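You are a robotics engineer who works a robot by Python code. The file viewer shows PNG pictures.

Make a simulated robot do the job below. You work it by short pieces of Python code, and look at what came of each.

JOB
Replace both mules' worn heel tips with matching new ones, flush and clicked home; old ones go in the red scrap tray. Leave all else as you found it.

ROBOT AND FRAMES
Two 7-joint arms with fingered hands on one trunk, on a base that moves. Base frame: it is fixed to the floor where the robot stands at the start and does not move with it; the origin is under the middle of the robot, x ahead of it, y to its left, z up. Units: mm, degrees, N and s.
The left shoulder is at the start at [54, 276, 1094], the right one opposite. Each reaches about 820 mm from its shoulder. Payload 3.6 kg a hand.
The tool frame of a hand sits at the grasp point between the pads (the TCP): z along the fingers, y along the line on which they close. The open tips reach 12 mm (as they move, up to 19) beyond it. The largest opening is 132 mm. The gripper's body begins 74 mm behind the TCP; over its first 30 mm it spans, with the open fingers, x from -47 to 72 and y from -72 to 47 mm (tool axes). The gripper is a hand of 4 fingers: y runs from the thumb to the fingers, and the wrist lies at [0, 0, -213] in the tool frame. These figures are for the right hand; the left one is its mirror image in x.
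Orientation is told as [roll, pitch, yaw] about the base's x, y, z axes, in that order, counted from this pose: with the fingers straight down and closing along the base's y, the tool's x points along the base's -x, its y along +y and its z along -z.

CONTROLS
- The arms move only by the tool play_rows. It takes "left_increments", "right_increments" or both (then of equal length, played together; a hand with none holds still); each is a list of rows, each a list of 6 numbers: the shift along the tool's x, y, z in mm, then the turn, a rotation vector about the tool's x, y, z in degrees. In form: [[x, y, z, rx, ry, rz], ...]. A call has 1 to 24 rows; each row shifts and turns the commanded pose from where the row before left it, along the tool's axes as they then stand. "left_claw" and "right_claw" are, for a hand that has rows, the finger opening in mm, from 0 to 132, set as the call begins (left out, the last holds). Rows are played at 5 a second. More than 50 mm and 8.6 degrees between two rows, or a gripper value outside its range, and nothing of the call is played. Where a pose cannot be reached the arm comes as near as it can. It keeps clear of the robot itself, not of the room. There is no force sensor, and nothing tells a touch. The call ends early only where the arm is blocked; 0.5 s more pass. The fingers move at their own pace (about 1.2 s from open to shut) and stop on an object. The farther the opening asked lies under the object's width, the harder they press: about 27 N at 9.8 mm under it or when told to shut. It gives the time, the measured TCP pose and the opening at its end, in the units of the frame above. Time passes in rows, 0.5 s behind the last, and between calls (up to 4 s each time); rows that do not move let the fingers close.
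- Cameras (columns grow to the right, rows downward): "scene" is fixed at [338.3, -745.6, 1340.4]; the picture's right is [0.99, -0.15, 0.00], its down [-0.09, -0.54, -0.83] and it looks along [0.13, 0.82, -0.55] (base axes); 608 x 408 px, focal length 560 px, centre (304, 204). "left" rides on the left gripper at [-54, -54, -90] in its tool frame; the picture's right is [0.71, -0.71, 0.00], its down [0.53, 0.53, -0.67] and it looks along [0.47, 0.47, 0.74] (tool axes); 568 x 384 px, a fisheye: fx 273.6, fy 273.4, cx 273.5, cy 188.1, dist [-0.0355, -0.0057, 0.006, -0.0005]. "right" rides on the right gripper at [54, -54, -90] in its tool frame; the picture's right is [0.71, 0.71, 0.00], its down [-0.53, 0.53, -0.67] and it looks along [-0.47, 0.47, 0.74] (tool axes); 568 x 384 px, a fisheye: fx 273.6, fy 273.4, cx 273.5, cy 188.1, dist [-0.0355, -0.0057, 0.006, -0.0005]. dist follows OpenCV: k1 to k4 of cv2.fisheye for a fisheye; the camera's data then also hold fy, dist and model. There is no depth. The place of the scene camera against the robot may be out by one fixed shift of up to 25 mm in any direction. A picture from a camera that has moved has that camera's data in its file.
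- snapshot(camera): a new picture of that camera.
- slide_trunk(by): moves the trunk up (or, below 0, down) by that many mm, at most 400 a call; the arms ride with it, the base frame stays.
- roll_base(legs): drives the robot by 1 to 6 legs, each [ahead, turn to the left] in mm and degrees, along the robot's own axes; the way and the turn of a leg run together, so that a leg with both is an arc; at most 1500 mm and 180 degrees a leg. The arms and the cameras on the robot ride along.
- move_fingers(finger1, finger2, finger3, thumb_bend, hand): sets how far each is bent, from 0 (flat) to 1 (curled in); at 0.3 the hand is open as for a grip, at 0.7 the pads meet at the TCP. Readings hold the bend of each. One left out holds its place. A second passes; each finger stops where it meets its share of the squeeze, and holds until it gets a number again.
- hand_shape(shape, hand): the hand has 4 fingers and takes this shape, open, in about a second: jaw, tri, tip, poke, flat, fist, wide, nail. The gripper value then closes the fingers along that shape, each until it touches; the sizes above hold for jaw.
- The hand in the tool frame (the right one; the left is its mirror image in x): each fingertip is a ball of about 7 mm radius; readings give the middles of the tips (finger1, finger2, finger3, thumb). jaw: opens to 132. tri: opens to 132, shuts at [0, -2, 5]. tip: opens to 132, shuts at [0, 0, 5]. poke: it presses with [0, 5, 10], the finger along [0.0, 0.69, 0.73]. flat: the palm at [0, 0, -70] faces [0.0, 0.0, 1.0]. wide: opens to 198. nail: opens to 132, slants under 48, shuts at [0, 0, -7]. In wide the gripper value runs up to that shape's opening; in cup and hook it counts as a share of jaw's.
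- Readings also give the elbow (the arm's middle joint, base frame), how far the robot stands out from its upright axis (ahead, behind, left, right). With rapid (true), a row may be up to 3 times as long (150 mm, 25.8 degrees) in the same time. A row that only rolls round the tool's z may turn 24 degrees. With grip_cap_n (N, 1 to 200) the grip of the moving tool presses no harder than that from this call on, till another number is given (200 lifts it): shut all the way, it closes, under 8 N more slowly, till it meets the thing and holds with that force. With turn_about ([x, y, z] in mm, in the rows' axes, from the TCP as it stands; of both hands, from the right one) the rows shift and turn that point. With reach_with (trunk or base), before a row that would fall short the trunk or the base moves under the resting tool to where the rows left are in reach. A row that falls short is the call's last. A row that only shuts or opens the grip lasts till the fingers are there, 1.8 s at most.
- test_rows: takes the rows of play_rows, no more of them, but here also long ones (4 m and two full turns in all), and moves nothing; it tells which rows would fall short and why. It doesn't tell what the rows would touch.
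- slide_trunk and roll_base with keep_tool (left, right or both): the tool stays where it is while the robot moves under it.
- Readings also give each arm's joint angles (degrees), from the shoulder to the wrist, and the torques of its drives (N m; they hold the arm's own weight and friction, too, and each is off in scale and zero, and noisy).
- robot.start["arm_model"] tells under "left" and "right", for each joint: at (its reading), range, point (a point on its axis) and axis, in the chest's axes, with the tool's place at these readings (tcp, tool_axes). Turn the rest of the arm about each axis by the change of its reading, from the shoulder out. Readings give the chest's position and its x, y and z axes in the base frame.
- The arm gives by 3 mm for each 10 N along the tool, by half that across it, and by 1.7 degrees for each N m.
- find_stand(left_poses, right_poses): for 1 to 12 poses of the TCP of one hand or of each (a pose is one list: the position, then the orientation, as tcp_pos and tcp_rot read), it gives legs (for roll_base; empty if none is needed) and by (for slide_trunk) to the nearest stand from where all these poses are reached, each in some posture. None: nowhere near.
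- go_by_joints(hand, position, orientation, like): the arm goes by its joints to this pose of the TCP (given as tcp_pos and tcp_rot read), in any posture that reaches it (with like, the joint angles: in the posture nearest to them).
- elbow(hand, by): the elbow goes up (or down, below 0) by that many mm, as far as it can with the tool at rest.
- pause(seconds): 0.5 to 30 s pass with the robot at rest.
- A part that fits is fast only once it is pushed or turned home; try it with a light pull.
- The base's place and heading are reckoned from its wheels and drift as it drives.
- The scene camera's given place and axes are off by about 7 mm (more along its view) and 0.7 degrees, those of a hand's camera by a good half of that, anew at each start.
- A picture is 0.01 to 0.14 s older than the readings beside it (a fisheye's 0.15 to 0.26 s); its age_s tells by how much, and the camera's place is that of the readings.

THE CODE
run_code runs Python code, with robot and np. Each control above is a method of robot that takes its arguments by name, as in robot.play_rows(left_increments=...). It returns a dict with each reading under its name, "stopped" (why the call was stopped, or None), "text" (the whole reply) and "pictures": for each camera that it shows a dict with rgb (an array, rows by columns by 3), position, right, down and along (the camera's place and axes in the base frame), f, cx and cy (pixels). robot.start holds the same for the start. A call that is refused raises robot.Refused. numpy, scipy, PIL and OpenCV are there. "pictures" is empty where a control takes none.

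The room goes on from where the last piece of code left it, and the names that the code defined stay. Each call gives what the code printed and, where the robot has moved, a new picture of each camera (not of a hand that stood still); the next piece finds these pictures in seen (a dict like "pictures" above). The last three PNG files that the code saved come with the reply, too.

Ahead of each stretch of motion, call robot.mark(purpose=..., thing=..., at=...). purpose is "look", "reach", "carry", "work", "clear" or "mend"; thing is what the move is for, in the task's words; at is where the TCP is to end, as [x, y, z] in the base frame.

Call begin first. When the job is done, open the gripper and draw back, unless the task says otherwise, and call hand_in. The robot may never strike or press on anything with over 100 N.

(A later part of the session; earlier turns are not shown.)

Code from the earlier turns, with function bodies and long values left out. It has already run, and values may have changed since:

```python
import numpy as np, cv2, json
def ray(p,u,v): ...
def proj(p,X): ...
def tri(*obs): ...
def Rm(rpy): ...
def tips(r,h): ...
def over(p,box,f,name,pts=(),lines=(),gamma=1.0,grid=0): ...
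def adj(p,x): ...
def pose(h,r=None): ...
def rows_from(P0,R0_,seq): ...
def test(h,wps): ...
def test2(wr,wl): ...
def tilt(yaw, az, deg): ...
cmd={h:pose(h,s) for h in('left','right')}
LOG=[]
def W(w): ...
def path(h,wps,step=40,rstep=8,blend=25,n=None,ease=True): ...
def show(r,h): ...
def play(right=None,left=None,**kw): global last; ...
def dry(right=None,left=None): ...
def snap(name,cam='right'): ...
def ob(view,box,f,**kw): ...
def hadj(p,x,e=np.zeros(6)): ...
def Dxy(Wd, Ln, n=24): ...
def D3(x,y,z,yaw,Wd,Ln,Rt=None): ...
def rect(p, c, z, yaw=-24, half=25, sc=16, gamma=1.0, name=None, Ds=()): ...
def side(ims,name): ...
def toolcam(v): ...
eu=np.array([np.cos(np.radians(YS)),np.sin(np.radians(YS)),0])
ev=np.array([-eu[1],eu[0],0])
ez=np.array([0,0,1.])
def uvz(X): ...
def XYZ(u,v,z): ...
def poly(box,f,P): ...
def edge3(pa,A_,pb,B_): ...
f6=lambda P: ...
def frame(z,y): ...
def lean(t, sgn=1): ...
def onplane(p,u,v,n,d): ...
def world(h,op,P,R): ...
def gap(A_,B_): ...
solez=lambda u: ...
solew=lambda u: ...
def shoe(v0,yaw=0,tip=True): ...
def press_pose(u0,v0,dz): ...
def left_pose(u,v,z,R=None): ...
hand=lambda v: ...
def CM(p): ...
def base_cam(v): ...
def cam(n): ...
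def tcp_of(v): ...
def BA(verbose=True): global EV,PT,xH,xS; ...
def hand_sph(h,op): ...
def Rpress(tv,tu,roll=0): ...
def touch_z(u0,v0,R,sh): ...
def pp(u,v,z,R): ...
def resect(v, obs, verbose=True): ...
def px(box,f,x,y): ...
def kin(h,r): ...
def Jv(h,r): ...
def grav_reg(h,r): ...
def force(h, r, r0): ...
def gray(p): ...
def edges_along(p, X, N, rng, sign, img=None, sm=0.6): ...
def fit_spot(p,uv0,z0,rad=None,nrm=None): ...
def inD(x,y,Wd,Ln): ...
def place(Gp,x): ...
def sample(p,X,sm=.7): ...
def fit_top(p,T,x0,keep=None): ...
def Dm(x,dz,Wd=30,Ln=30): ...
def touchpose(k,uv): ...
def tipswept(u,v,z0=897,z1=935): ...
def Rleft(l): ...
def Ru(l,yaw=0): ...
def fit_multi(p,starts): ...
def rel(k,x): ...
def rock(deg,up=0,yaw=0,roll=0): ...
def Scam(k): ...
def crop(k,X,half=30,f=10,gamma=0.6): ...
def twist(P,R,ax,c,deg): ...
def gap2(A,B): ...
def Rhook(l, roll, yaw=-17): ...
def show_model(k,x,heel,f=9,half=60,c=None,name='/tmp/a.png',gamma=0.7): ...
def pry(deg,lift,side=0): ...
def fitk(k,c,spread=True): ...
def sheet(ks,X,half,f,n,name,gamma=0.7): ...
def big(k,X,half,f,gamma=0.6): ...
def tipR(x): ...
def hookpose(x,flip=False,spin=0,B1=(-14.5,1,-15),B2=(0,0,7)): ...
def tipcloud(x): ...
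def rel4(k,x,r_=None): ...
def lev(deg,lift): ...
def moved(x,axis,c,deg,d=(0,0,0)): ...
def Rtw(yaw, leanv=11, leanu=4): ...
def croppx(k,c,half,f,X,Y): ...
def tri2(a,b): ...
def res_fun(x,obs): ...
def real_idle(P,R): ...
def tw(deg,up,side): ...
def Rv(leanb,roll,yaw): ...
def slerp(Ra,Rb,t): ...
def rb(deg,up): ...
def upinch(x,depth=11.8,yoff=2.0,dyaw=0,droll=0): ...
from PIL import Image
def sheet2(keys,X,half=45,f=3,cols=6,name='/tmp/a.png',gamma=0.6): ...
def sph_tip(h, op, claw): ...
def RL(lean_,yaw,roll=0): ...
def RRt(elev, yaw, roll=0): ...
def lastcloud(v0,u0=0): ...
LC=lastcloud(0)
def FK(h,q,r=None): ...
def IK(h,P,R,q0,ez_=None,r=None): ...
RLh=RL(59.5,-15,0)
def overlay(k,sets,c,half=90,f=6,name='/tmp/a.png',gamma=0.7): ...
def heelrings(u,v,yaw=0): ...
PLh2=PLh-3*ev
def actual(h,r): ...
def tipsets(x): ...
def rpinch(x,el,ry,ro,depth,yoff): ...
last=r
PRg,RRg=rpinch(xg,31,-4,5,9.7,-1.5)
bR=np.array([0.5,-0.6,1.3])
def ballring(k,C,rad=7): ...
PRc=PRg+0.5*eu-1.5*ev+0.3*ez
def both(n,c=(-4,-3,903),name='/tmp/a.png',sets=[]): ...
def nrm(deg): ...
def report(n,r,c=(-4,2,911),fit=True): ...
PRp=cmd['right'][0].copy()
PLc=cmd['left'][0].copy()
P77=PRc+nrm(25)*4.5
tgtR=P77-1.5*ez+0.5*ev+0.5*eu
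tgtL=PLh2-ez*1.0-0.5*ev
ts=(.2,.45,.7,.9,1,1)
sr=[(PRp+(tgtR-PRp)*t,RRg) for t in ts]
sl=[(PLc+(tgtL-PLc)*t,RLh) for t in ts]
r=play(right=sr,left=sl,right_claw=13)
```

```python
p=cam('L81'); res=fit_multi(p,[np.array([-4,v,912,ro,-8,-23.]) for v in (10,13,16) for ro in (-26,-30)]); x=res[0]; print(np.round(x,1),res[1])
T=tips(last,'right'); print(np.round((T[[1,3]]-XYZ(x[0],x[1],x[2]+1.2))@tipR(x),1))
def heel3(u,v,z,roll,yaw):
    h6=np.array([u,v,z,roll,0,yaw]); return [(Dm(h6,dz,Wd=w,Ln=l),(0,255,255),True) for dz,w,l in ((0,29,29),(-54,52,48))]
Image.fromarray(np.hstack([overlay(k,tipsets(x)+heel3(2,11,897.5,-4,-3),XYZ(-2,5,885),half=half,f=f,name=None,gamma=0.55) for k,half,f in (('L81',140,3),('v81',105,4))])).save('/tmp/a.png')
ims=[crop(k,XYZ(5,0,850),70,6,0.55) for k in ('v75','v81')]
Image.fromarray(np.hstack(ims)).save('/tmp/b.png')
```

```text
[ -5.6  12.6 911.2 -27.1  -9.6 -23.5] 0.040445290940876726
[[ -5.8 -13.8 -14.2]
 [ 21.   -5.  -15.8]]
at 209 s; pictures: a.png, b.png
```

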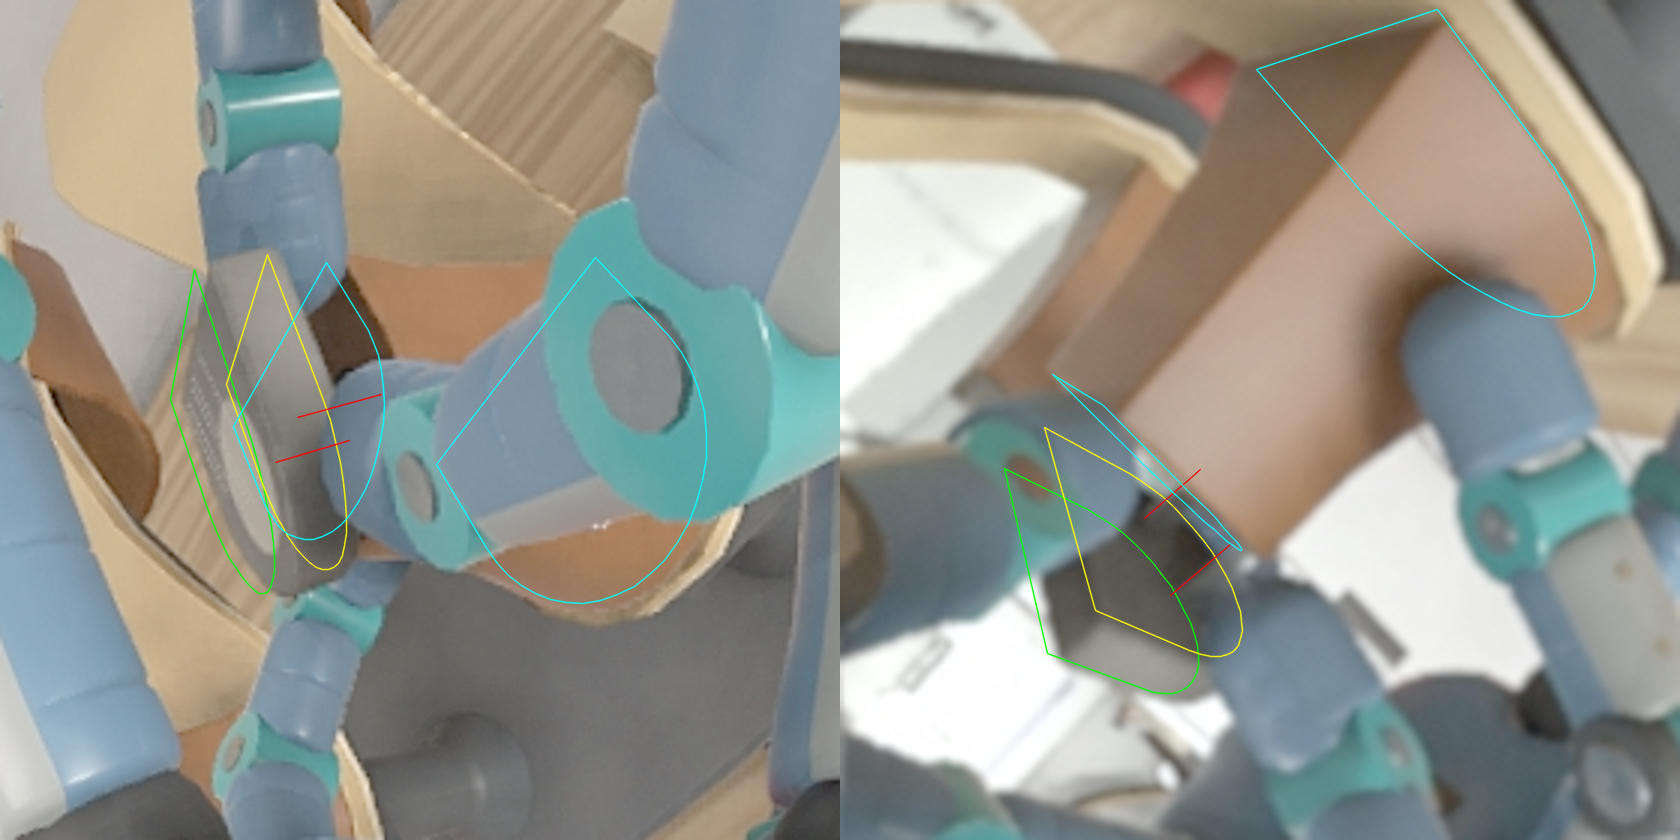

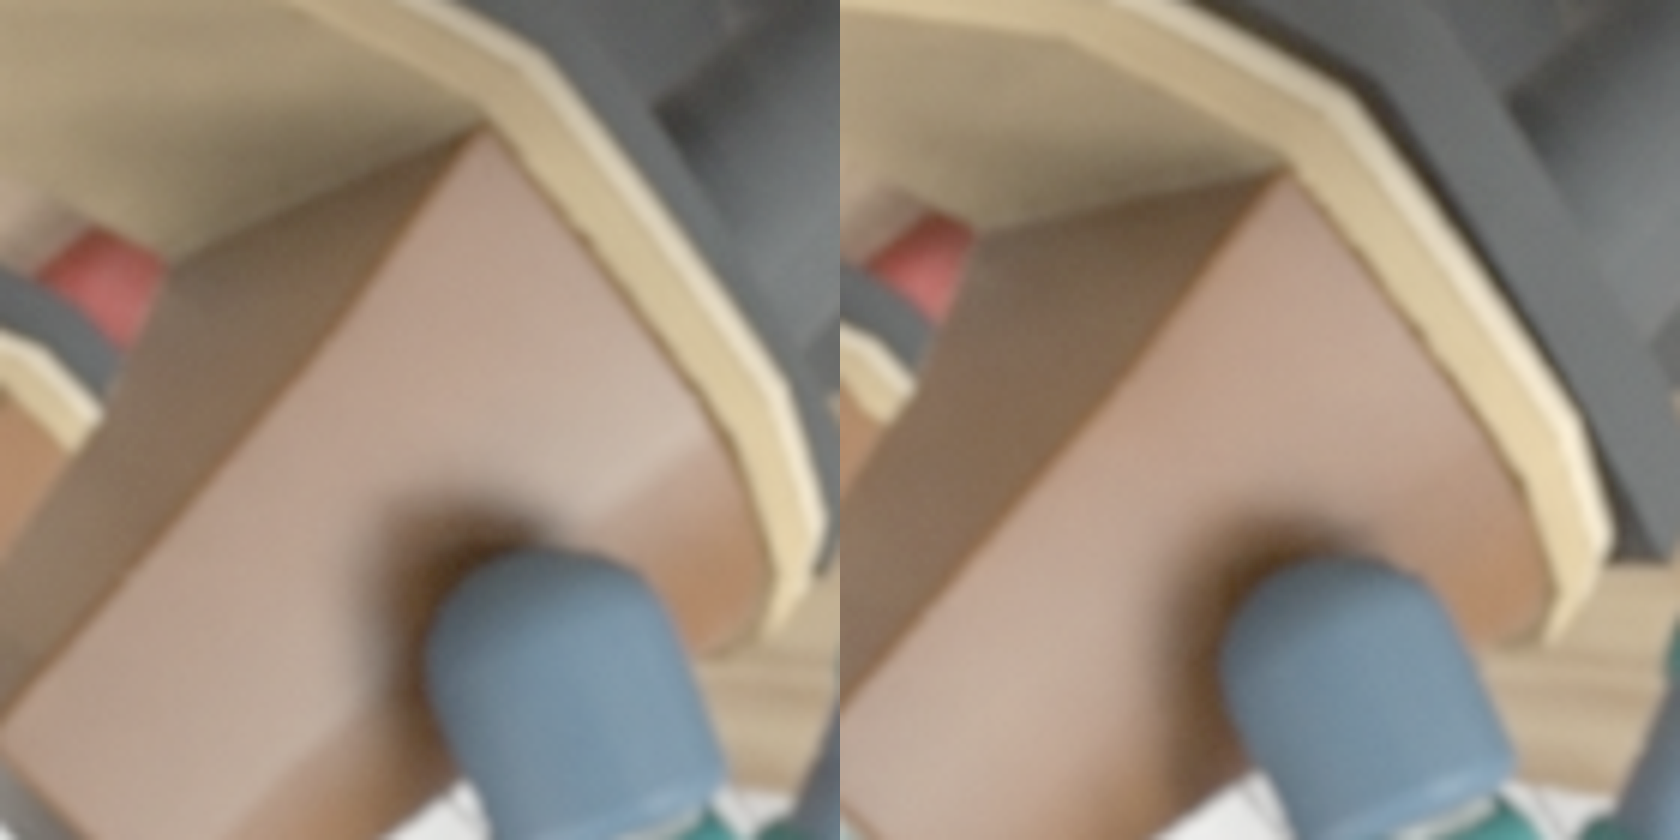

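```python
xq=np.array([-5.4,12.3,911.2,-27,-9,-23.])
def tf(x,q): return XYZ(x[0],x[1],x[2]+1.2)+tipR(x)@np.array(q,float)
Cn=tf(xq,(0,-6.3,-13.3)); print(np.round(uvz(Cn),1))
AL=actual('left',last)
for el in (27,31):
 for ry in (-4,-10,-16,-22):
  for ro in (5,9):
    R=RRt(el,ry,ro); P=Cn-4.8*R[:,2]
    bl=[P+R@np.array([0,s*8.5,4.8]) for s in (1,-1)]
    print(el,ry,ro,gap2(world('right',[160,12,160,12],P,R),AL)[:3],gap2(world('right',[138,6,138,6],P+8*ez,R),AL)[:3],np.round([(b-tf(xq,(0,0,0)))@tipR(xq) for b in bl],1).tolist(),np.round([uvz(b) for b in bl],1).tolist())
# where the pin is in the right camera
p=cam('v81'); 
def px(k,X,half,f,xy):
    p=cam(k); uv=np.ravel(proj(p,np.array([X]))); return (int(round(uv[0]))-half+xy[0]/f-.5,int(round(uv[1]))-half+xy[1]/f-.5)
for nm,xy in (('N root',(1255-840,478)),('N point',(1350-840,425))):
    u_,v_=px('v81',XYZ(-4,-3,903),70,6,xy); d=np.ravel(ray(p,u_,v_))[-3:]; d=d/np.linalg.norm(d)
    Q=tf(xq,(0,-6.5,-8 if 'root' in nm else -18)); t=(Q-p['position'])@d; print(nm,np.round(uvz(p['position']+d*t),1),np.round(uvz(Q),1))
```

```text
[ -7.3   0.9 903.3]
27 -4 5 (2.1, 21, 47) (5.5, 16, 82) [[-8.1, -9.0, -13.2], [8.1, -3.6, -13.4]] [[-15.7, 1.5, 902.5], [1.2, 0.3, 904.0]]
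27 -4 9 (-0.7, 21, 47) (2.6, 63, 82) [[-8.1, -8.7, -13.7], [8.1, -3.9, -12.9]] [[-15.6, 1.5, 901.9], [1.1, 0.3, 904.6]]
27 -10 5 (-1.9, 63, 82) (-2.2, 63, 82) [[-8.3, -8.2, -12.8], [8.3, -4.4, -13.8]] [[-15.6, 2.4, 902.5], [1.1, -0.6, 904.0]]
27 -10 9 (-4.6, 63, 82) (-5.2, 63, 82) [[-8.3, -8.0, -13.3], [8.3, -4.6, -13.3]] [[-15.5, 2.4, 901.9], [1.0, -0.5, 904.6]]
27 -16 5 (-9.7, 63, 82) (-10.0, 63, 82) [[-8.4, -7.4, -12.4], [8.4, -5.2, -14.2]] [[-15.4, 3.2, 902.5], [0.9, -1.4, 904.0]]
27 -16 9 (-12.2, 63, 82) (-13.1, 63, 82) [[-8.4, -7.2, -12.9], [8.4, -5.4, -13.7]] [[-15.3, 3.2, 901.9], [0.8, -1.4, 904.6]]
27 -22 5 (-17.4, 63, 82) (-17.8, 63, 82) [[-8.4, -6.6, -12.0], [8.4, -6.0, -14.6]] [[-15.1, 4.1, 902.5], [0.6, -2.3, 904.0]]
27 -22 9 (-19.6, 63, 82) (-20.8, 63, 82) [[-8.5, -6.4, -12.6], [8.5, -6.2, -14.0]] [[-15.0, 4.1, 901.9], [0.5, -2.2, 904.6]]
31 -4 5 (2.2, 63, 82) (1.1, 16, 82) [[-8.1, -9.0, -13.2], [8.1, -3.6, -13.4]] [[-15.7, 1.5, 902.5], [1.2, 0.3, 904.0]]
31 -4 9 (-1.1, 63, 82) (-0.7, 63, 82) [[-8.1, -8.7, -13.7], [8.1, -3.9, -12.9]] [[-15.6, 1.5, 901.9], [1.1, 0.3, 904.6]]
31 -10 5 (-5.5, 63, 82) (-4.6, 63, 82) [[-8.3, -8.2, -12.8], [8.3, -4.4, -13.8]] [[-15.6, 2.4, 902.5], [1.1, -0.6, 904.0]]
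31 -10 9 (-8.9, 63, 82) (-8.4, 63, 82) [[-8.3, -8.0, -13.3], [8.3, -4.6, -13.3]] [[-15.5, 2.4, 901.9], [1.0, -0.5, 904.6]]
31 -16 5 (-13.2, 63, 82) (-12.1, 63, 82) [[-8.4, -7.4, -12.4], [8.4, -5.2, -14.2]] [[-15.4, 3.2, 902.5], [0.9, -1.4, 904.0]]
31 -16 9 (-16.7, 63, 82) (-16.1, 63, 82) [[-8.4, -7.2, -12.9], [8.4, -5.4, -13.7]] [[-15.3, 3.2, 901.9], [0.8, -1.4, 904.6]]
31 -22 5 (-21.0, 63, 82) (-19.6, 63, 82) [[-8.4, -6.6, -12.0], [8.4, -6.0, -14.6]] [[-15.1, 4.1, 902.5], [0.6, -2.3, 904.0]]
31 -22 9 (-24.5, 63, 82) (-23.6, 63, 82) [[-8.5, -6.4, -12.6], [8.5, -6.2, -14.0]] [[-15.0, 4.1, 901.9], [0.5, -2.2, 904.6]]
N root [ -8.7   2.7 906.1] [ -7.6   3.2 908. ]
N point [ -9.4  -2.6 898.5] [ -7.1  -1.5 899.2]
at 209 s; pictures: none, as the robot has not moved
```

```python
RRq=RRt(28,-4,5); Pq=XYZ(-8,1.0,904.2)-5.0*RRq[:,2]-np.array([0.8,-0.8,1.5])
sr=path('right',[[*Pq,RRq]],n=4)
robot.mark(purpose='reach',thing='jammed old tip of the near mule, by its free pin',at=Pq.round(1).tolist())
r=play(right=sr)
report(82,r,fit=False)
p=cam('L82'); res=fit_multi(p,[np.array([-5,v,911.5,ro,-8,-23.]) for v in (11,14) for ro in (-26,-30)]); x=res[0]; print(np.round(x,1),res[1])
T=tips(last,'right'); print(np.round((T[[1,3]]-tf(x,(0,0,0)))@tipR(x),1))
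```

```text
t 210.7 stopped None
right pos [484.6, -131.8, 906.7] rot [-10.8, -61.4, 71.2] open 13.7 cmd [ 483.3 -128.1  905. ]
  tips [[94.5, 0.3, -8.3], [-0.5, 13.1, 5.6], [-92.2, -0.9, -5.7], [-0.9, -14.5, 5.6]] bend [0.06, 0.66, 0.08, 0.66]
  q [41.5, 60.3, -38.9, 120.8, -107.6, 38.1, 83.7] tq [8.39, 4.44, 5.11, 2.65, 0.57, -1.19, 0.03] elbow [215.1, -522.6, 967.1]
Rtips [[-19.4, 0.3, 903.3], [8.0, -1.6, 906.2]] Ltips [[10.4, 31.9, 866.2], [-5.9, -15.0, 867.4]] FL [  4.9  -6.9 -13.8] FR [-4.1  4.7  1.8]
err L [0.5 1.6 3.4] err R [ 2.7 -2.8  1.7]
[ -5.6  13.2 911.4 -27.5  -8.6 -22.8] 0.041936195897569736
[[-10.4 -12.2 -13.6]
 [ 15.9  -3.7 -13.3]]
at 211 s; pictures: scene, right, a.png
```

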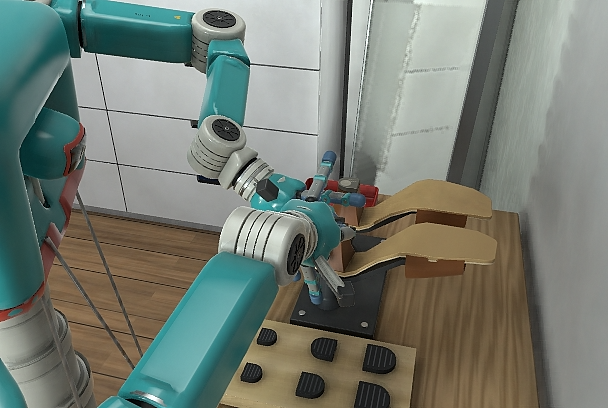

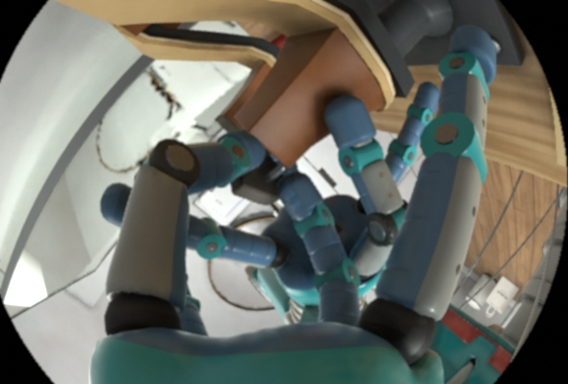

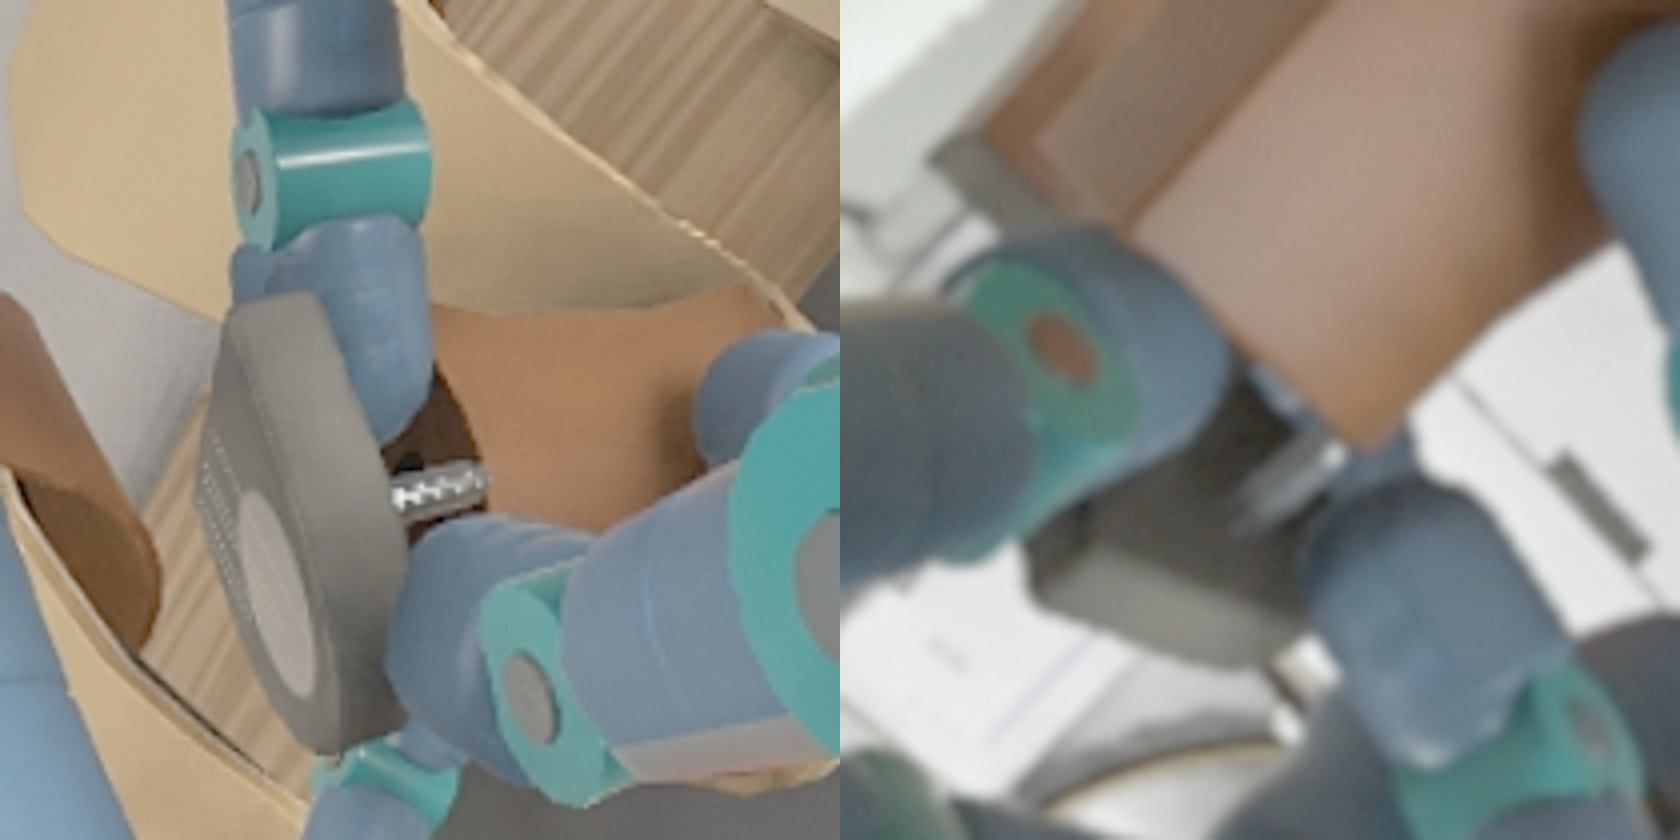

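```python
PRp=cmd['right'][0].copy(); PLc=cmd['left'][0].copy()
sr=[(PRp+ez*b+ev*a,RRq) for a,b in ((.3,.5),(.5,1),(.5,1.5),(.5,2.5),(.5,4))]
sl=[(PLc-ez*d,RLh) for d in (0,1,2.5,4,5.5)]
robot.mark(purpose='work',thing='jammed old tip of the near mule, pulled out',at=sr[-1][0].round(1).tolist())
r=play(right=sr,left=sl,right_claw=0,grip_cap_n=200)
def report2(n,r,v0=12):
    report(n,r,fit=False)
    p=cam('L%s'%n); res=fit_multi(p,[np.array([-5,v,z,ro,-8,-23.]) for v in (v0-3,v0,v0+3) for ro in (-25,-30) for z in (911,914)]); x=res[0]; print(np.round(x,1),res[1])
    T=tips(r,'right'); print(np.round((T[[1,3]]-tf(x,(0,0,0)))@tipR(x),1)); return x
x=report2(83,r)
```

```text
t 212.2 stopped None
right pos [480.5, -128.5, 906.3] rot [-9.5, -61.1, 70.3] open 0.2 cmd [ 483.5 -127.7  909. ]
  tips [[86.5, 0.3, -0.8], [-0.7, 5.7, 5.9], [-86.9, 0.1, -1.8], [-0.5, -6.9, 5.6]] bend [0.16, 0.7, 0.15, 0.7]
  q [41.7, 60.3, -38.9, 120.9, -107.0, 38.7, 84.0] tq [10.77, 5.56, 7.37, 2.77, 0.27, -2.07, -0.14] elbow [220.0, -520.5, 969.2]
left pos [494.4, -126.1, 868.3] rot [0.2, -60.4, -38.7] open 82.0 cmd [ 492.1 -126.   859.4]
  tips [[-94.0, 0.2, -8.2], [0.3, 30.1, 5.1], [94.2, 0.7, -7.3], [0.3, -19.6, 1.2]] bend [0.07, 0.56, 0.09, 0.59]
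  q [84.7, 19.9, -85.9, 101.0, -162.8, 58.6, -4.3] tq [4.54, -1.23, -1.86, -0.34, 2.94, -1.0, -0.23] elbow [365.6, 270.5, 1037.9]
Rtips [[-17.1, 1.4, 903.6], [-4.6, 0.2, 904.6]] Ltips [[11.4, 31.4, 865.6], [-4.3, -15.8, 867.4]] FL [  5.6  -6.8 -22.6] FR [-2.6  2.8  7.2]
err L [2.1 0.8 8.9] err R [-2.4 -2.  -2.7]
[ -5.3  14.  911.7 -27.8  -8.4 -23.4] 0.04430053035071699
[[ -8.6 -11.1 -13.7]
 [  3.4  -7.3 -13.9]]
at 212 s; pictures: scene, right, a.png
```

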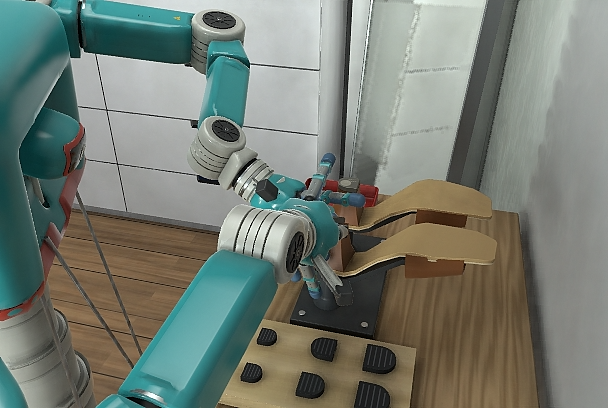

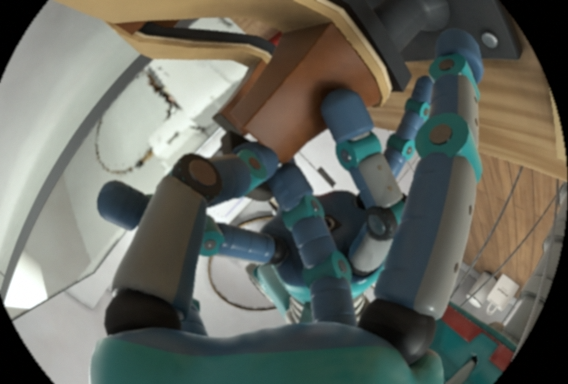

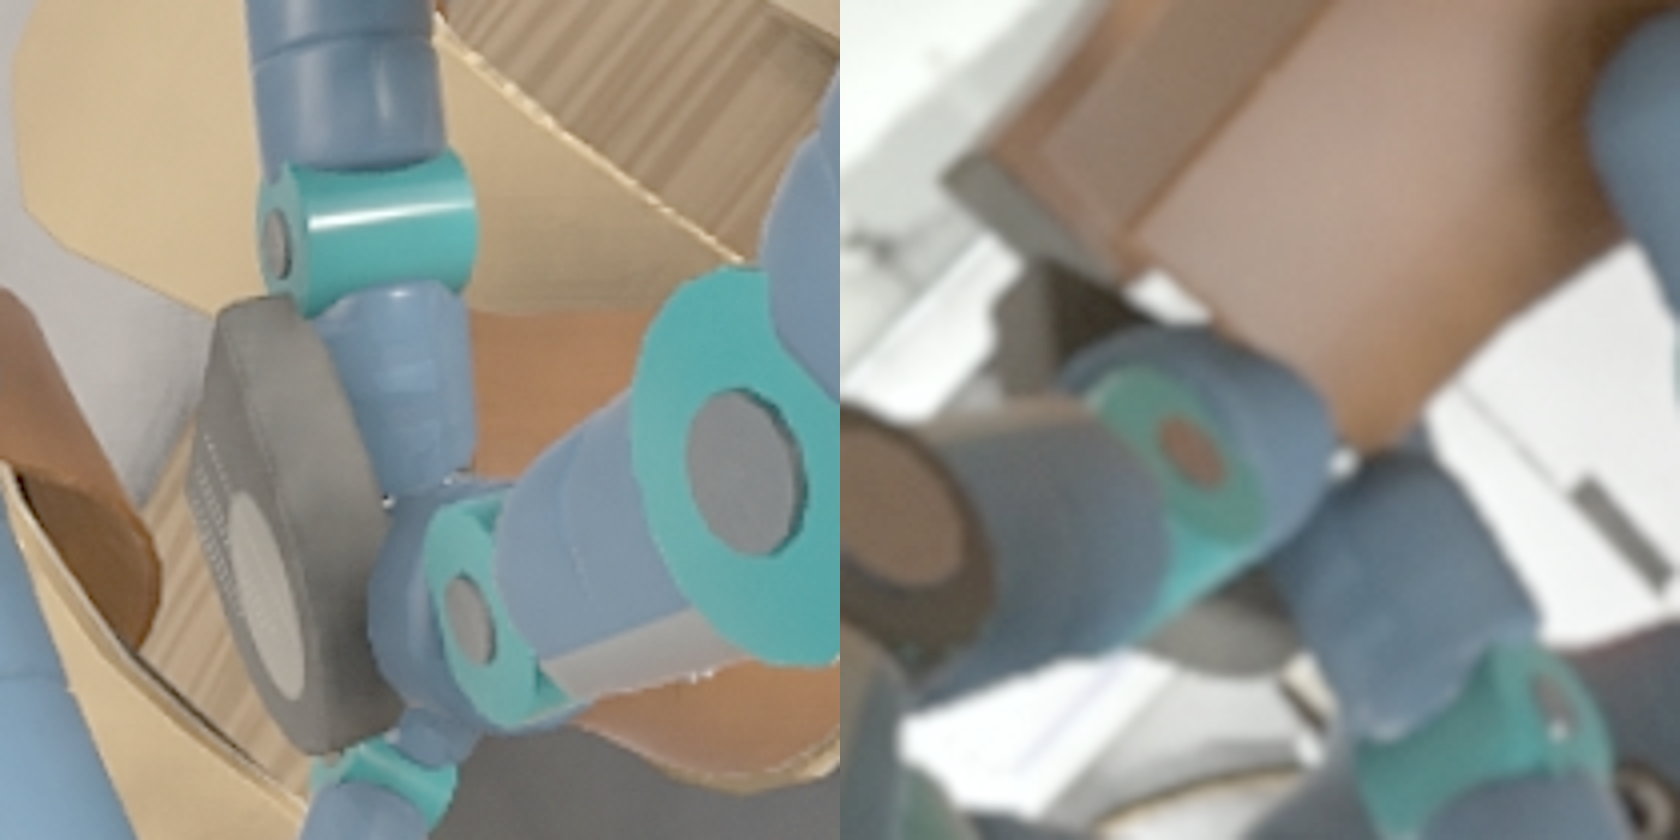

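```python
PRp=cmd['right'][0].copy(); PLc=cmd['left'][0].copy(); RLh2=RL(58.5,-15,0)
ts=(.1,.3,.5,.7,.9,1)
sr=[(PRp+(ez*11+ev*1.0+eu*1.0)*t,RRq) for t in ts]
sl=[(PLc-(ez*4.5)*t,slerp(RLh,RLh2,t)) for t in ts]
robot.mark(purpose='work',thing='jammed old tip of the near mule, pulled out',at=sr[-1][0].round(1).tolist())
r=play(right=sr,left=sl)
x=report2(84,r,14)
```

```text
t 213.9 stopped None
right pos [482.8, -129.7, 909.7] rot [-8.8, -60.4, 69.5] open 0.2 cmd [ 484.9 -127.2  920. ]
  tips [[80.0, 0.5, 3.2], [0.1, -1.7, 1.6], [-74.7, -0.1, 2.7], [0.8, -4.1, 4.2]] bend [0.21, 0.74, 0.28, 0.7]
  q [42.4, 60.5, -38.6, 121.1, -106.8, 39.9, 85.0] tq [13.93, 4.27, 11.5, 3.44, -0.13, -3.74, -0.13] elbow [218.4, -518.9, 971.1]
left pos [493.8, -124.9, 867.0] rot [0.3, -60.1, -38.7] open 81.8 cmd [ 492.1 -126.   854.9]
  tips [[-94.0, 0.2, -8.2], [0.4, 31.0, 4.6], [94.2, 0.7, -7.3], [-0.1, -18.4, 1.5]] bend [0.07, 0.56, 0.09, 0.59]
  q [84.8, 19.9, -85.9, 100.9, -162.2, 58.5, -4.6] tq [1.85, -3.99, -5.18, 0.21, 4.32, -1.19, -0.31] elbow [364.3, 271.4, 1039.4]
Rtips [[-7.6, -3.4, 909.0], [-4.9, -1.7, 907.3]] Ltips [[10.1, 33.3, 864.4], [-4.6, -13.9, 866.3]] FL [  4.5  -8.8 -30.4] FR [-0.5  6.2 14.5]
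err L [ 1.1  1.6 12.1] err R [ -0.8  -3.1 -10.3]
[ -3.7  19.  910.8 -30.2  -5.6 -22.1] 0.06784793994054882
[[  3.3 -17.9 -14. ]
 [  4.9 -14.7 -14.6]]
at 214 s; pictures: scene, right, a.png
```

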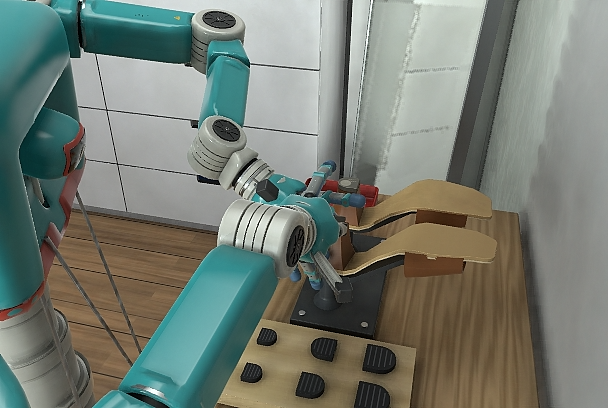

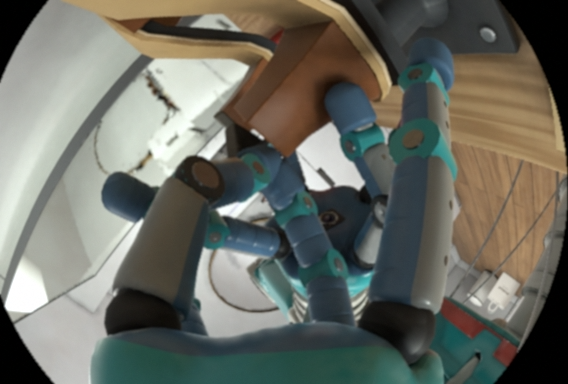

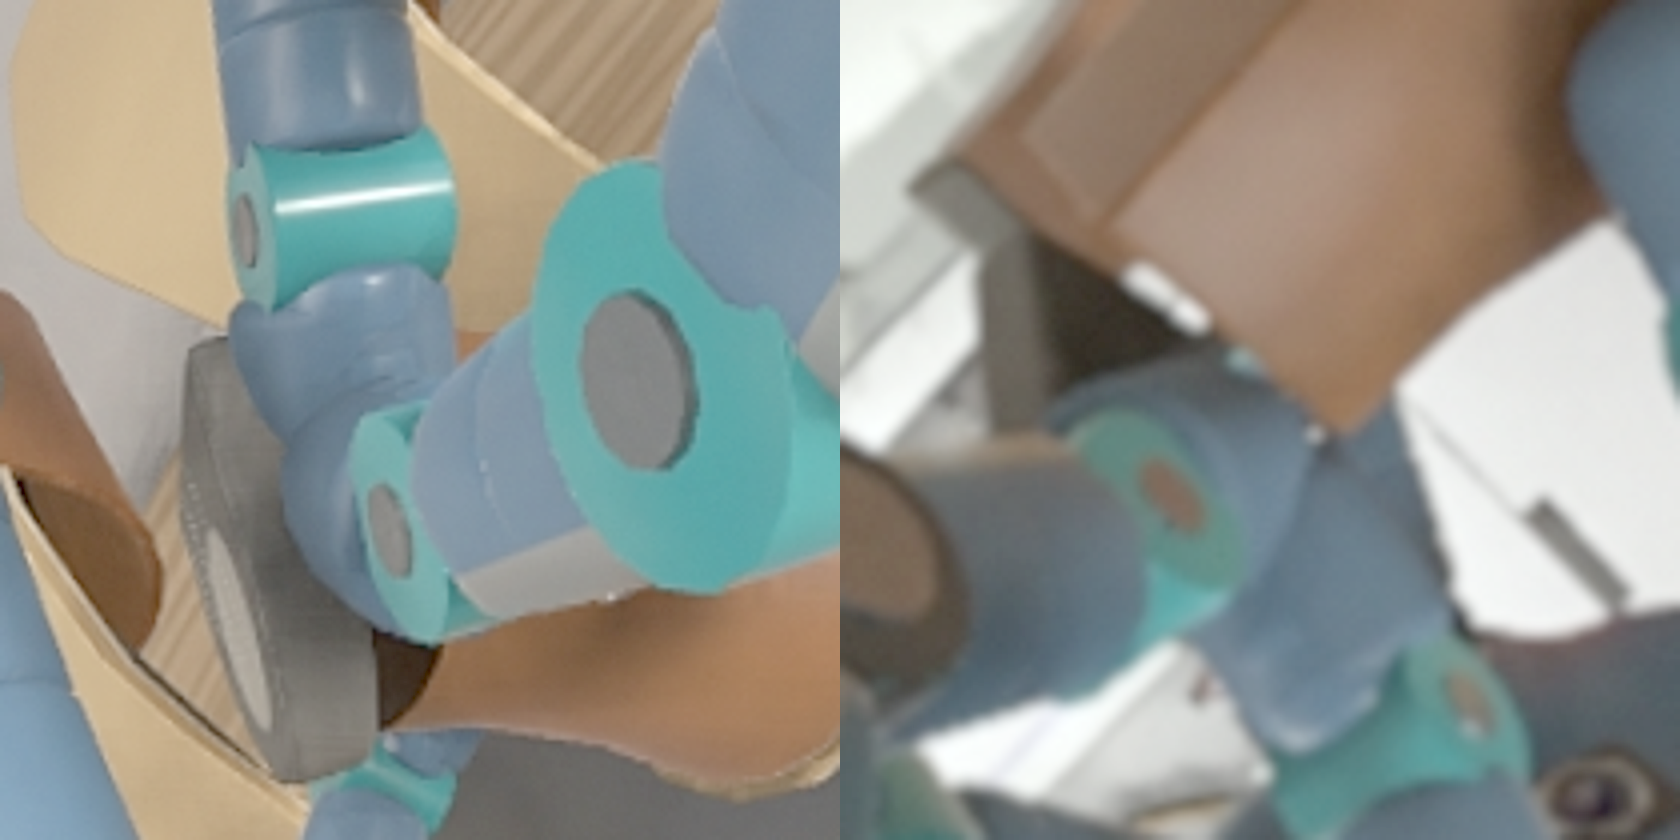

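```python
PRp=cmd['right'][0].copy(); PLc=cmd['left'][0].copy()
robot.mark(purpose='mend',thing='near mule, back flat on its last',at=PLh2.round(1).tolist())
tgtR=Pq-2.5*ev+1*eu; tgtL=PLh2-1.0*ev
ts=(.3,.7,1)
r=play(right=[(PRp+(tgtR-PRp)*t,RRq) for t in ts],left=[(PLc+(tgtL-PLc)*t,slerp(RLh2,RLh,t)) for t in ts])
RRg=RRt(30,-5,4); tg2=XYZ(-3,-5,906)-4.7*RRg[:,2]-bR
ts=(.1,.4,.8,1)
r=play(right=[(tgtR+(tg2-tgtR)*t,slerp(RRq,RRg,t)) for t in ts],left=[(tgtL,RLh)]*4,right_claw=46,left_claw=50)
rr1=r; rl1=r
x=report2(85,r,5)
```

```text
t 214.9 stopped None
right pos [482.1, -132.6, 908.1] rot [-10.7, -61.7, 71.3] open 0.2 cmd [ 483.2 -130.8  905. ]
  tips [[80.0, 0.5, 3.2], [0.1, -1.7, 1.6], [-75.2, -0.4, 3.3], [0.8, -4.1, 4.2]] bend [0.21, 0.74, 0.27, 0.7]
  q [40.9, 60.7, -38.3, 121.2, -106.9, 38.0, 83.3] tq [6.88, 5.65, 4.09, 0.58, -0.23, -0.61, -0.09] elbow [212.2, -523.7, 964.1]
left pos [492.2, -124.8, 867.7] rot [0.3, -59.9, -38.6] open 81.8 cmd [ 491.9 -126.4  865.9]
  tips [[-94.0, 0.2, -8.2], [-0.4, 29.5, 5.4], [94.2, 0.7, -7.3], [0.0, -18.8, 0.7]] bend [0.07, 0.56, 0.09, 0.59]
  q [84.9, 19.9, -85.8, 101.0, -162.0, 58.8, -4.7] tq [8.7, -1.47, 2.69, 1.61, 0.72, -1.33, -0.21] elbow [364.3, 271.4, 1039.4]
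t 217.0 stopped None
right pos [485.5, -136.2, 909.0] rot [-8.3, -59.8, 68.5] open 47.2 cmd [ 485.9 -135.5  907. ]
  tips [[94.5, 0.3, -6.7], [-0.5, 30.1, 5.3], [-95.9, 0.4, -9.0], [-0.3, -28.9, 4.8]] bend [0.07, 0.56, 0.05, 0.56]
  q [42.3, 61.0, -38.3, 120.9, -106.5, 40.5, 84.9] tq [7.78, 7.25, 4.87, 0.54, -0.01, -0.48, -0.08] elbow [219.2, -520.6, 972.0]
left pos [490.6, -127.4, 866.1] rot [0.2, -59.7, -39.2] open 50.3 cmd [ 491.9 -126.4  865.9]
  tips [[-94.0, 0.2, -8.2], [0.1, 33.0, 4.2], [94.2, 0.7, -7.3], [-0.2, -21.1, 0.9]] bend [0.07, 0.54, 0.09, 0.57]
  q [84.9, 19.7, -85.9, 101.1, -161.9, 58.6, -4.9] tq [11.71, 2.81, 5.95, 0.45, -0.79, -0.16, 0.02] elbow [359.9, 273.4, 1035.5]
Rtips [[-33.7, -2.2, 904.6], [24.9, -7.5, 909.0]] Ltips [[8.8, 31.6, 864.0], [-7.9, -20.0, 865.8]] FL [0. 0. 0.] FR [0. 0. 0.]
err L [-0.8 -1.5  0.2] err R [-0.1 -0.8  2. ]
[ -6.4   5.8 912.2 -21.9  -4.1 -20. ] 0.03111235553970848
[[-24.2 -13.4 -11.1]
 [ 33.    0.8  -9.3]]
at 217 s; pictures: scene, right, left, a.png
```

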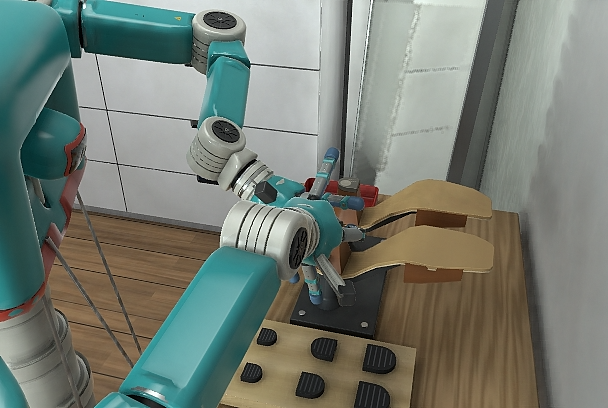

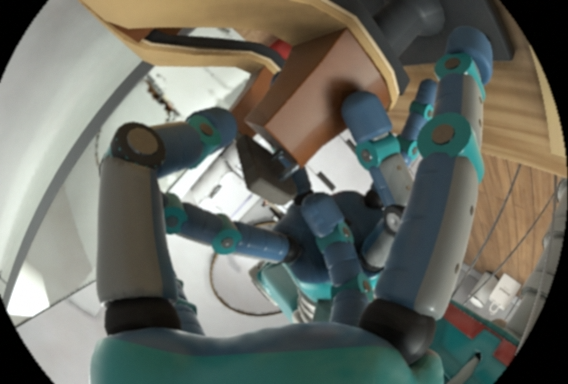

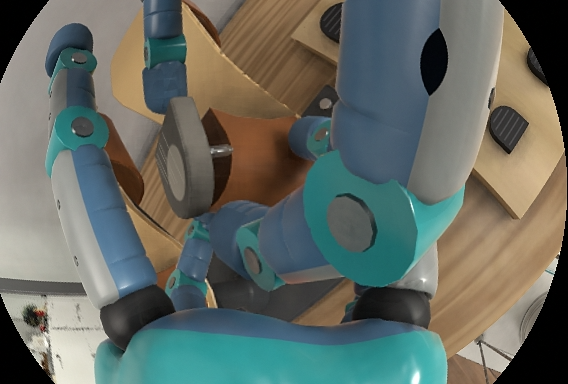

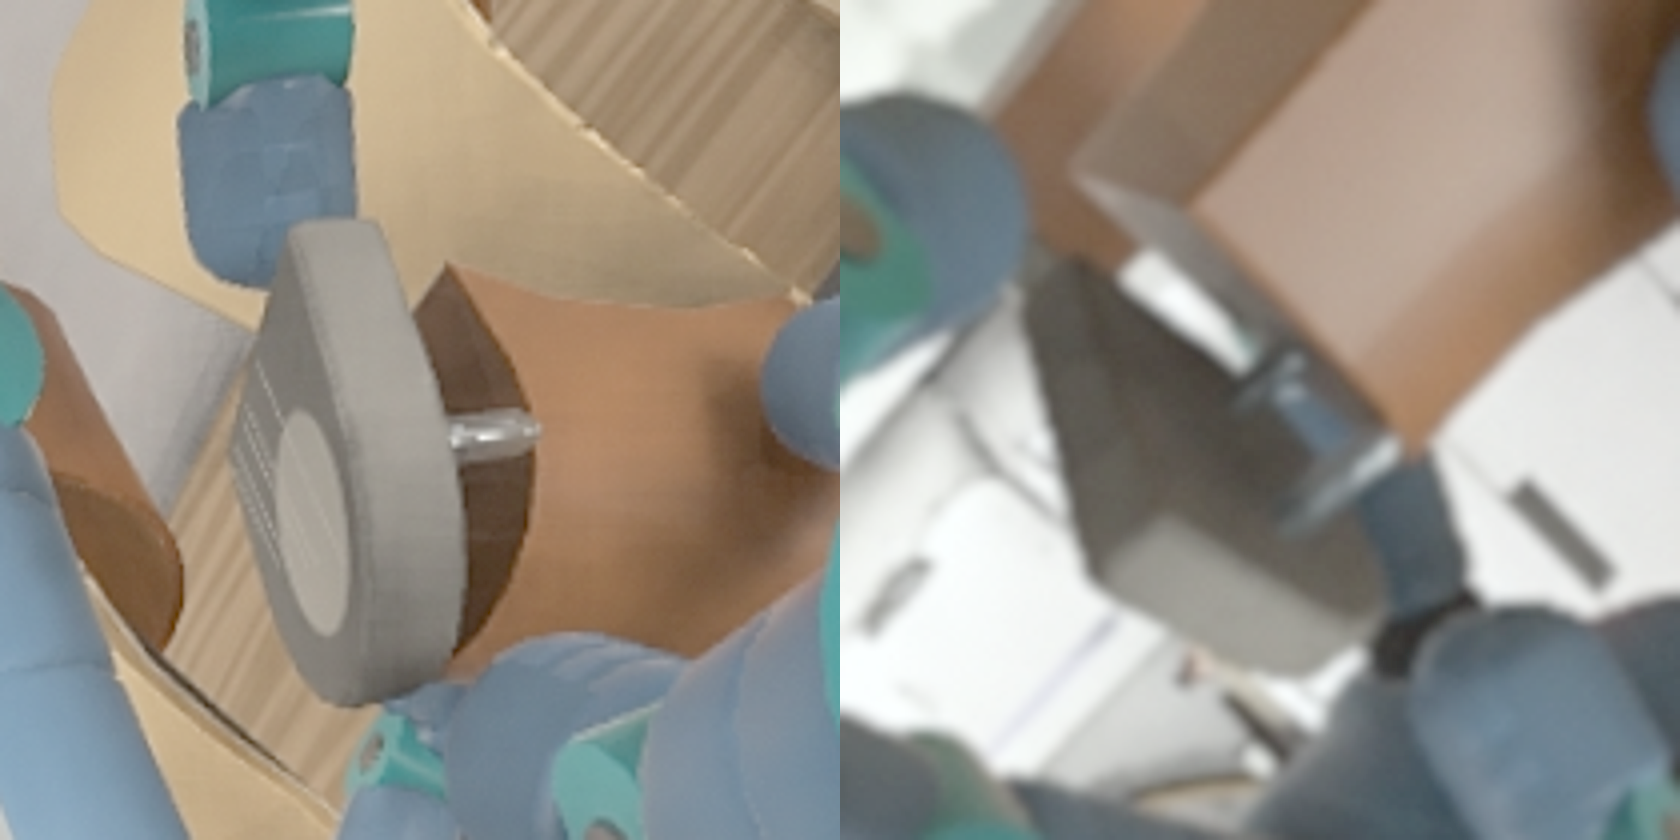

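```python
print('now',gap2(actual('right',last),actual('left',last)))
xq=np.array([-6.2,5.2,911.5,-22,-5.5,-20.])
for lyaw,llean in ((-15,59.5),(-18,59.5)):
  Rl=RL(llean,lyaw,0); Pl=np.array(pp(0,5.5,865,Rl)[:3]); A3=world('left',[174,38,174,38],Pl,Rl)
  print('q5',IK('left',Pl,Rl,last['left_joint angles'],1038)[0][4])
  for el in (20,24,28):
    for ry in (-4,-8,-12):
        R=RRt(el,ry,2); C=tf(xq,(0,2.5,-6)); P=C-4.8*R[:,2]
        bl=[P+R@np.array([0,s*20.5,4.8]) for s in (1,-1)]
        B=world('right',[140,28,140,28],P,R)
        print(lyaw,el,ry,gap2(world('right',[178,42,178,42],P,R),A3)[:3],gap2(B,A3)[:3],gap2(world('right',[140,28,140,28],P+8*ez,R),A3)[:3],'idle',gap2(B[:15],np.vstack([shoe(5,0,False),LC]))[0],np.round([(b-tf(xq,(0,0,0)))@tipR(xq) for b in bl],1).tolist(),np.round(uvz(bl[1]),1))
```

```text
now (5.7, 17, 82, [-72.0, -42.0, 966.0])
q5 -161.9
-15 20 -4 (1.6, 21, 47) (2.9, 21, 47) (3.7, 11, 59) idle -6.3 [[-19.7, -3.2, -5.6], [19.7, 8.2, -6.4]] [ 15.3   3.6 907. ]
-15 20 -8 (0.3, 21, 46) (1.5, 21, 47) (3.7, 11, 59) idle -7.3 [[-20.0, -1.9, -5.0], [20.0, 6.9, -7.0]] [ 15.1   2.2 907. ]
-15 20 -12 (-1.5, 21, 46) (0.2, 19, 46) (3.4, 21, 67) idle -6.6 [[-20.2, -0.6, -4.5], [20.2, 5.6, -7.5]] [ 14.9   0.8 907. ]
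-15 24 -4 (3.5, 22, 47) (4.9, 21, 47) (5.0, 17, 82) idle -5.3 [[-19.7, -3.2, -5.6], [19.7, 8.2, -6.4]] [ 15.3   3.6 907. ]
-15 24 -8 (2.1, 21, 46) (3.7, 21, 47) (2.3, 17, 82) idle -5.2 [[-20.0, -1.9, -5.0], [20.0, 6.9, -7.0]] [ 15.1   2.2 907. ]
-15 24 -12 (0.6, 21, 46) (2.0, 63, 82) (-0.3, 16, 82) idle -4.6 [[-20.2, -0.6, -4.5], [20.2, 5.6, -7.5]] [ 14.9   0.8 907. ]
-15 28 -4 (5.3, 22, 47) (6.9, 21, 47) (1.5, 17, 82) idle -1.7 [[-19.7, -3.2, -5.6], [19.7, 8.2, -6.4]] [ 15.3   3.6 907. ]
-15 28 -8 (3.9, 21, 46) (4.4, 63, 82) (-1.2, 17, 82) idle -0.9 [[-20.0, -1.9, -5.0], [20.0, 6.9, -7.0]] [ 15.1   2.2 907. ]
-15 28 -12 (-0.9, 63, 82) (-0.9, 63, 82) (-4.4, 16, 82) idle -0.3 [[-20.2, -0.6, -4.5], [20.2, 5.6, -7.5]] [ 14.9   0.8 907. ]
q5 -161.3
-18 20 -4 (2.7, 22, 47) (4.5, 21, 47) (4.1, 11, 59) idle -6.3 [[-19.7, -3.2, -5.6], [19.7, 8.2, -6.4]] [ 15.3   3.6 907. ]
-18 20 -8 (1.3, 21, 47) (2.6, 21, 47) (3.9, 11, 59) idle -7.3 [[-20.0, -1.9, -5.0], [20.0, 6.9, -7.0]] [ 15.1   2.2 907. ]
-18 20 -12 (-0.1, 21, 46) (1.2, 21, 47) (3.9, 11, 59) idle -6.6 [[-20.2, -0.6, -4.5], [20.2, 5.6, -7.5]] [ 14.9   0.8 907. ]
-18 24 -4 (4.3, 22, 47) (6.2, 21, 47) (5.6, 12, 59) idle -5.3 [[-19.7, -3.2, -5.6], [19.7, 8.2, -6.4]] [ 15.3   3.6 907. ]
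-18 24 -8 (3.3, 22, 47) (4.6, 21, 47) (4.4, 17, 82) idle -5.2 [[-20.0, -1.9, -5.0], [20.0, 6.9, -7.0]] [ 15.1   2.2 907. ]
-18 24 -12 (1.7, 21, 46) (3.4, 21, 46) (1.8, 17, 82) idle -4.6 [[-20.2, -0.6, -4.5], [20.2, 5.6, -7.5]] [ 14.9   0.8 907. ]
-18 28 -4 (5.9, 22, 47) (7.8, 22, 47) (3.8, 18, 82) idle -1.7 [[-19.7, -3.2, -5.6], [19.7, 8.2, -6.4]] [ 15.3   3.6 907. ]
-18 28 -8 (5.1, 22, 47) (6.6, 21, 47) (0.8, 17, 82) idle -0.9 [[-20.0, -1.9, -5.0], [20.0, 6.9, -7.0]] [ 15.1   2.2 907. ]
-18 28 -12 (3.3, 63, 82) (3.3, 63, 82) (-1.8, 16, 82) idle -0.3 [[-20.2, -0.6, -4.5], [20.2, 5.6, -7.5]] [ 14.9   0.8 907. ]
at 217 s; pictures: none, as the robot has not moved
```

```python
RLh=RL(59,-17,0); PLh3=np.array(pp(0.3,5.3,865,RLh)[:3])+np.array([1.0,1.0,-.4])
robot.mark(purpose='mend',thing='near mule heel, held for pulling the old tip',at=PLh3.round(1).tolist())
r=play(left=path('left',[[*PLh3,RLh]],n=3),left_claw=58); rl1=r
print(np.round([uvz(t) for t in tips(r,'left')],1))
RRg=RRt(27,-8,4.5); PRg=tf(xq,(0,2,-7))-4.8*RRg[:,2]-np.array([0,-0.7,1.8])
robot.mark(purpose='reach',thing='old heel tip of the near mule',at=PRg.round(1).tolist())
r=play(left=[(PLh3,RLh)]*4,right=path('right',[[*PRg,RRg]],n=4),left_claw=22,right_claw=42,grip_cap_n=200); rr1=r
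r=robot.move_fingers(finger1=0.08,finger3=0.08,hand='left'); last=r; LOG.append(r); show(r,['left'])
x=report2(86,r,5)
```

```text
t 218.1 stopped None
left pos [492.0, -123.2, 866.2] rot [0.6, -58.9, -41.4] open 57.1 cmd [ 493.5 -120.8  867.2]
  tips [[-95.6, 0.4, -9.3], [0.7, 34.8, 5.7], [95.9, 0.0, -9.0], [-0.3, -35.3, 5.0]] bend [0.06, 0.53, 0.06, 0.53]
  q [85.3, 21.4, -86.2, 101.8, -160.4, 56.1, -6.5] tq [11.42, 2.49, 6.4, 0.11, -0.59, -0.21, -0.07] elbow [366.9, 279.0, 1045.7]
[[ 35.9  -7.1 952.9]
 [ 10.8  37.  862.8]
 [-58.3  22.1 788.7]
 [ -9.7 -30.  863.7]]
t 219.4 stopped None
right pos [487.3, -126.5, 906.6] rot [-10.2, -62.6, 67.0] open 42.4 cmd [ 487.8 -126.1  905.9]
  tips [[96.1, -0.3, -10.4], [-1.1, 27.6, 5.2], [-93.8, 0.3, -7.8], [0.1, -27.5, 4.4]] bend [0.06, 0.58, 0.07, 0.57]
  q [39.9, 58.0, -37.4, 122.5, -116.4, 39.7, 92.2] tq [7.02, 7.4, 4.79, 0.97, -0.2, -0.48, -0.06] elbow [215.2, -514.6, 954.2]
left pos [492.9, -122.1, 867.5] rot [0.8, -59.0, -41.3] open 39.3 cmd [ 493.5 -120.8  867.2]
  tips [[-89.3, -1.1, -4.6], [0.1, 26.1, 4.0], [88.6, 0.7, -3.2], [0.2, -23.9, 4.0]] bend [0.13, 0.58, 0.14, 0.59]
  q [85.4, 21.4, -86.2, 101.8, -160.4, 56.3, -6.5] tq [11.3, 1.14, 5.42, 0.61, -0.53, -0.17, 0.01] elbow [363.7, 277.1, 1042.1]
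t 220.3 stopped None
left pos [492.8, -122.1, 867.5] rot [0.9, -59.0, -41.3] open 82.5 cmd [ 493.5 -120.8  867.2]
  tips [[-93.5, 0.5, -7.6], [0.1, 26.1, 4.0], [94.1, 0.0, -7.8], [0.2, -23.9, 4.0]] bend [0.08, 0.58, 0.08, 0.59]
  q [85.4, 21.4, -86.2, 101.8, -160.4, 56.4, -6.5] tq [10.57, 1.0, 4.94, 0.96, -0.32, -0.38, 0.0] elbow [363.7, 277.1, 1042.1]
Rtips [[-33.0, 9.1, 902.9], [21.2, 0.0, 906.8]] Ltips [[7.3, 30.5, 865.6], [-7.0, -17.5, 865.1]] FL [-1.2 -1.2 -2.2] FR [-0.1 -1.4  0.9]
err L [-0.1 -1.5  0.3] err R [-0.2 -0.6  0.7]
[ -5.7   6.6 910.5 -21.6  -2.9 -15.1] 0.02600854465240949
[[-27.8  -1.8  -7.3]
 [ 27.1   3.   -7. ]]
at 220 s; pictures: scene, right, left, a.png
```

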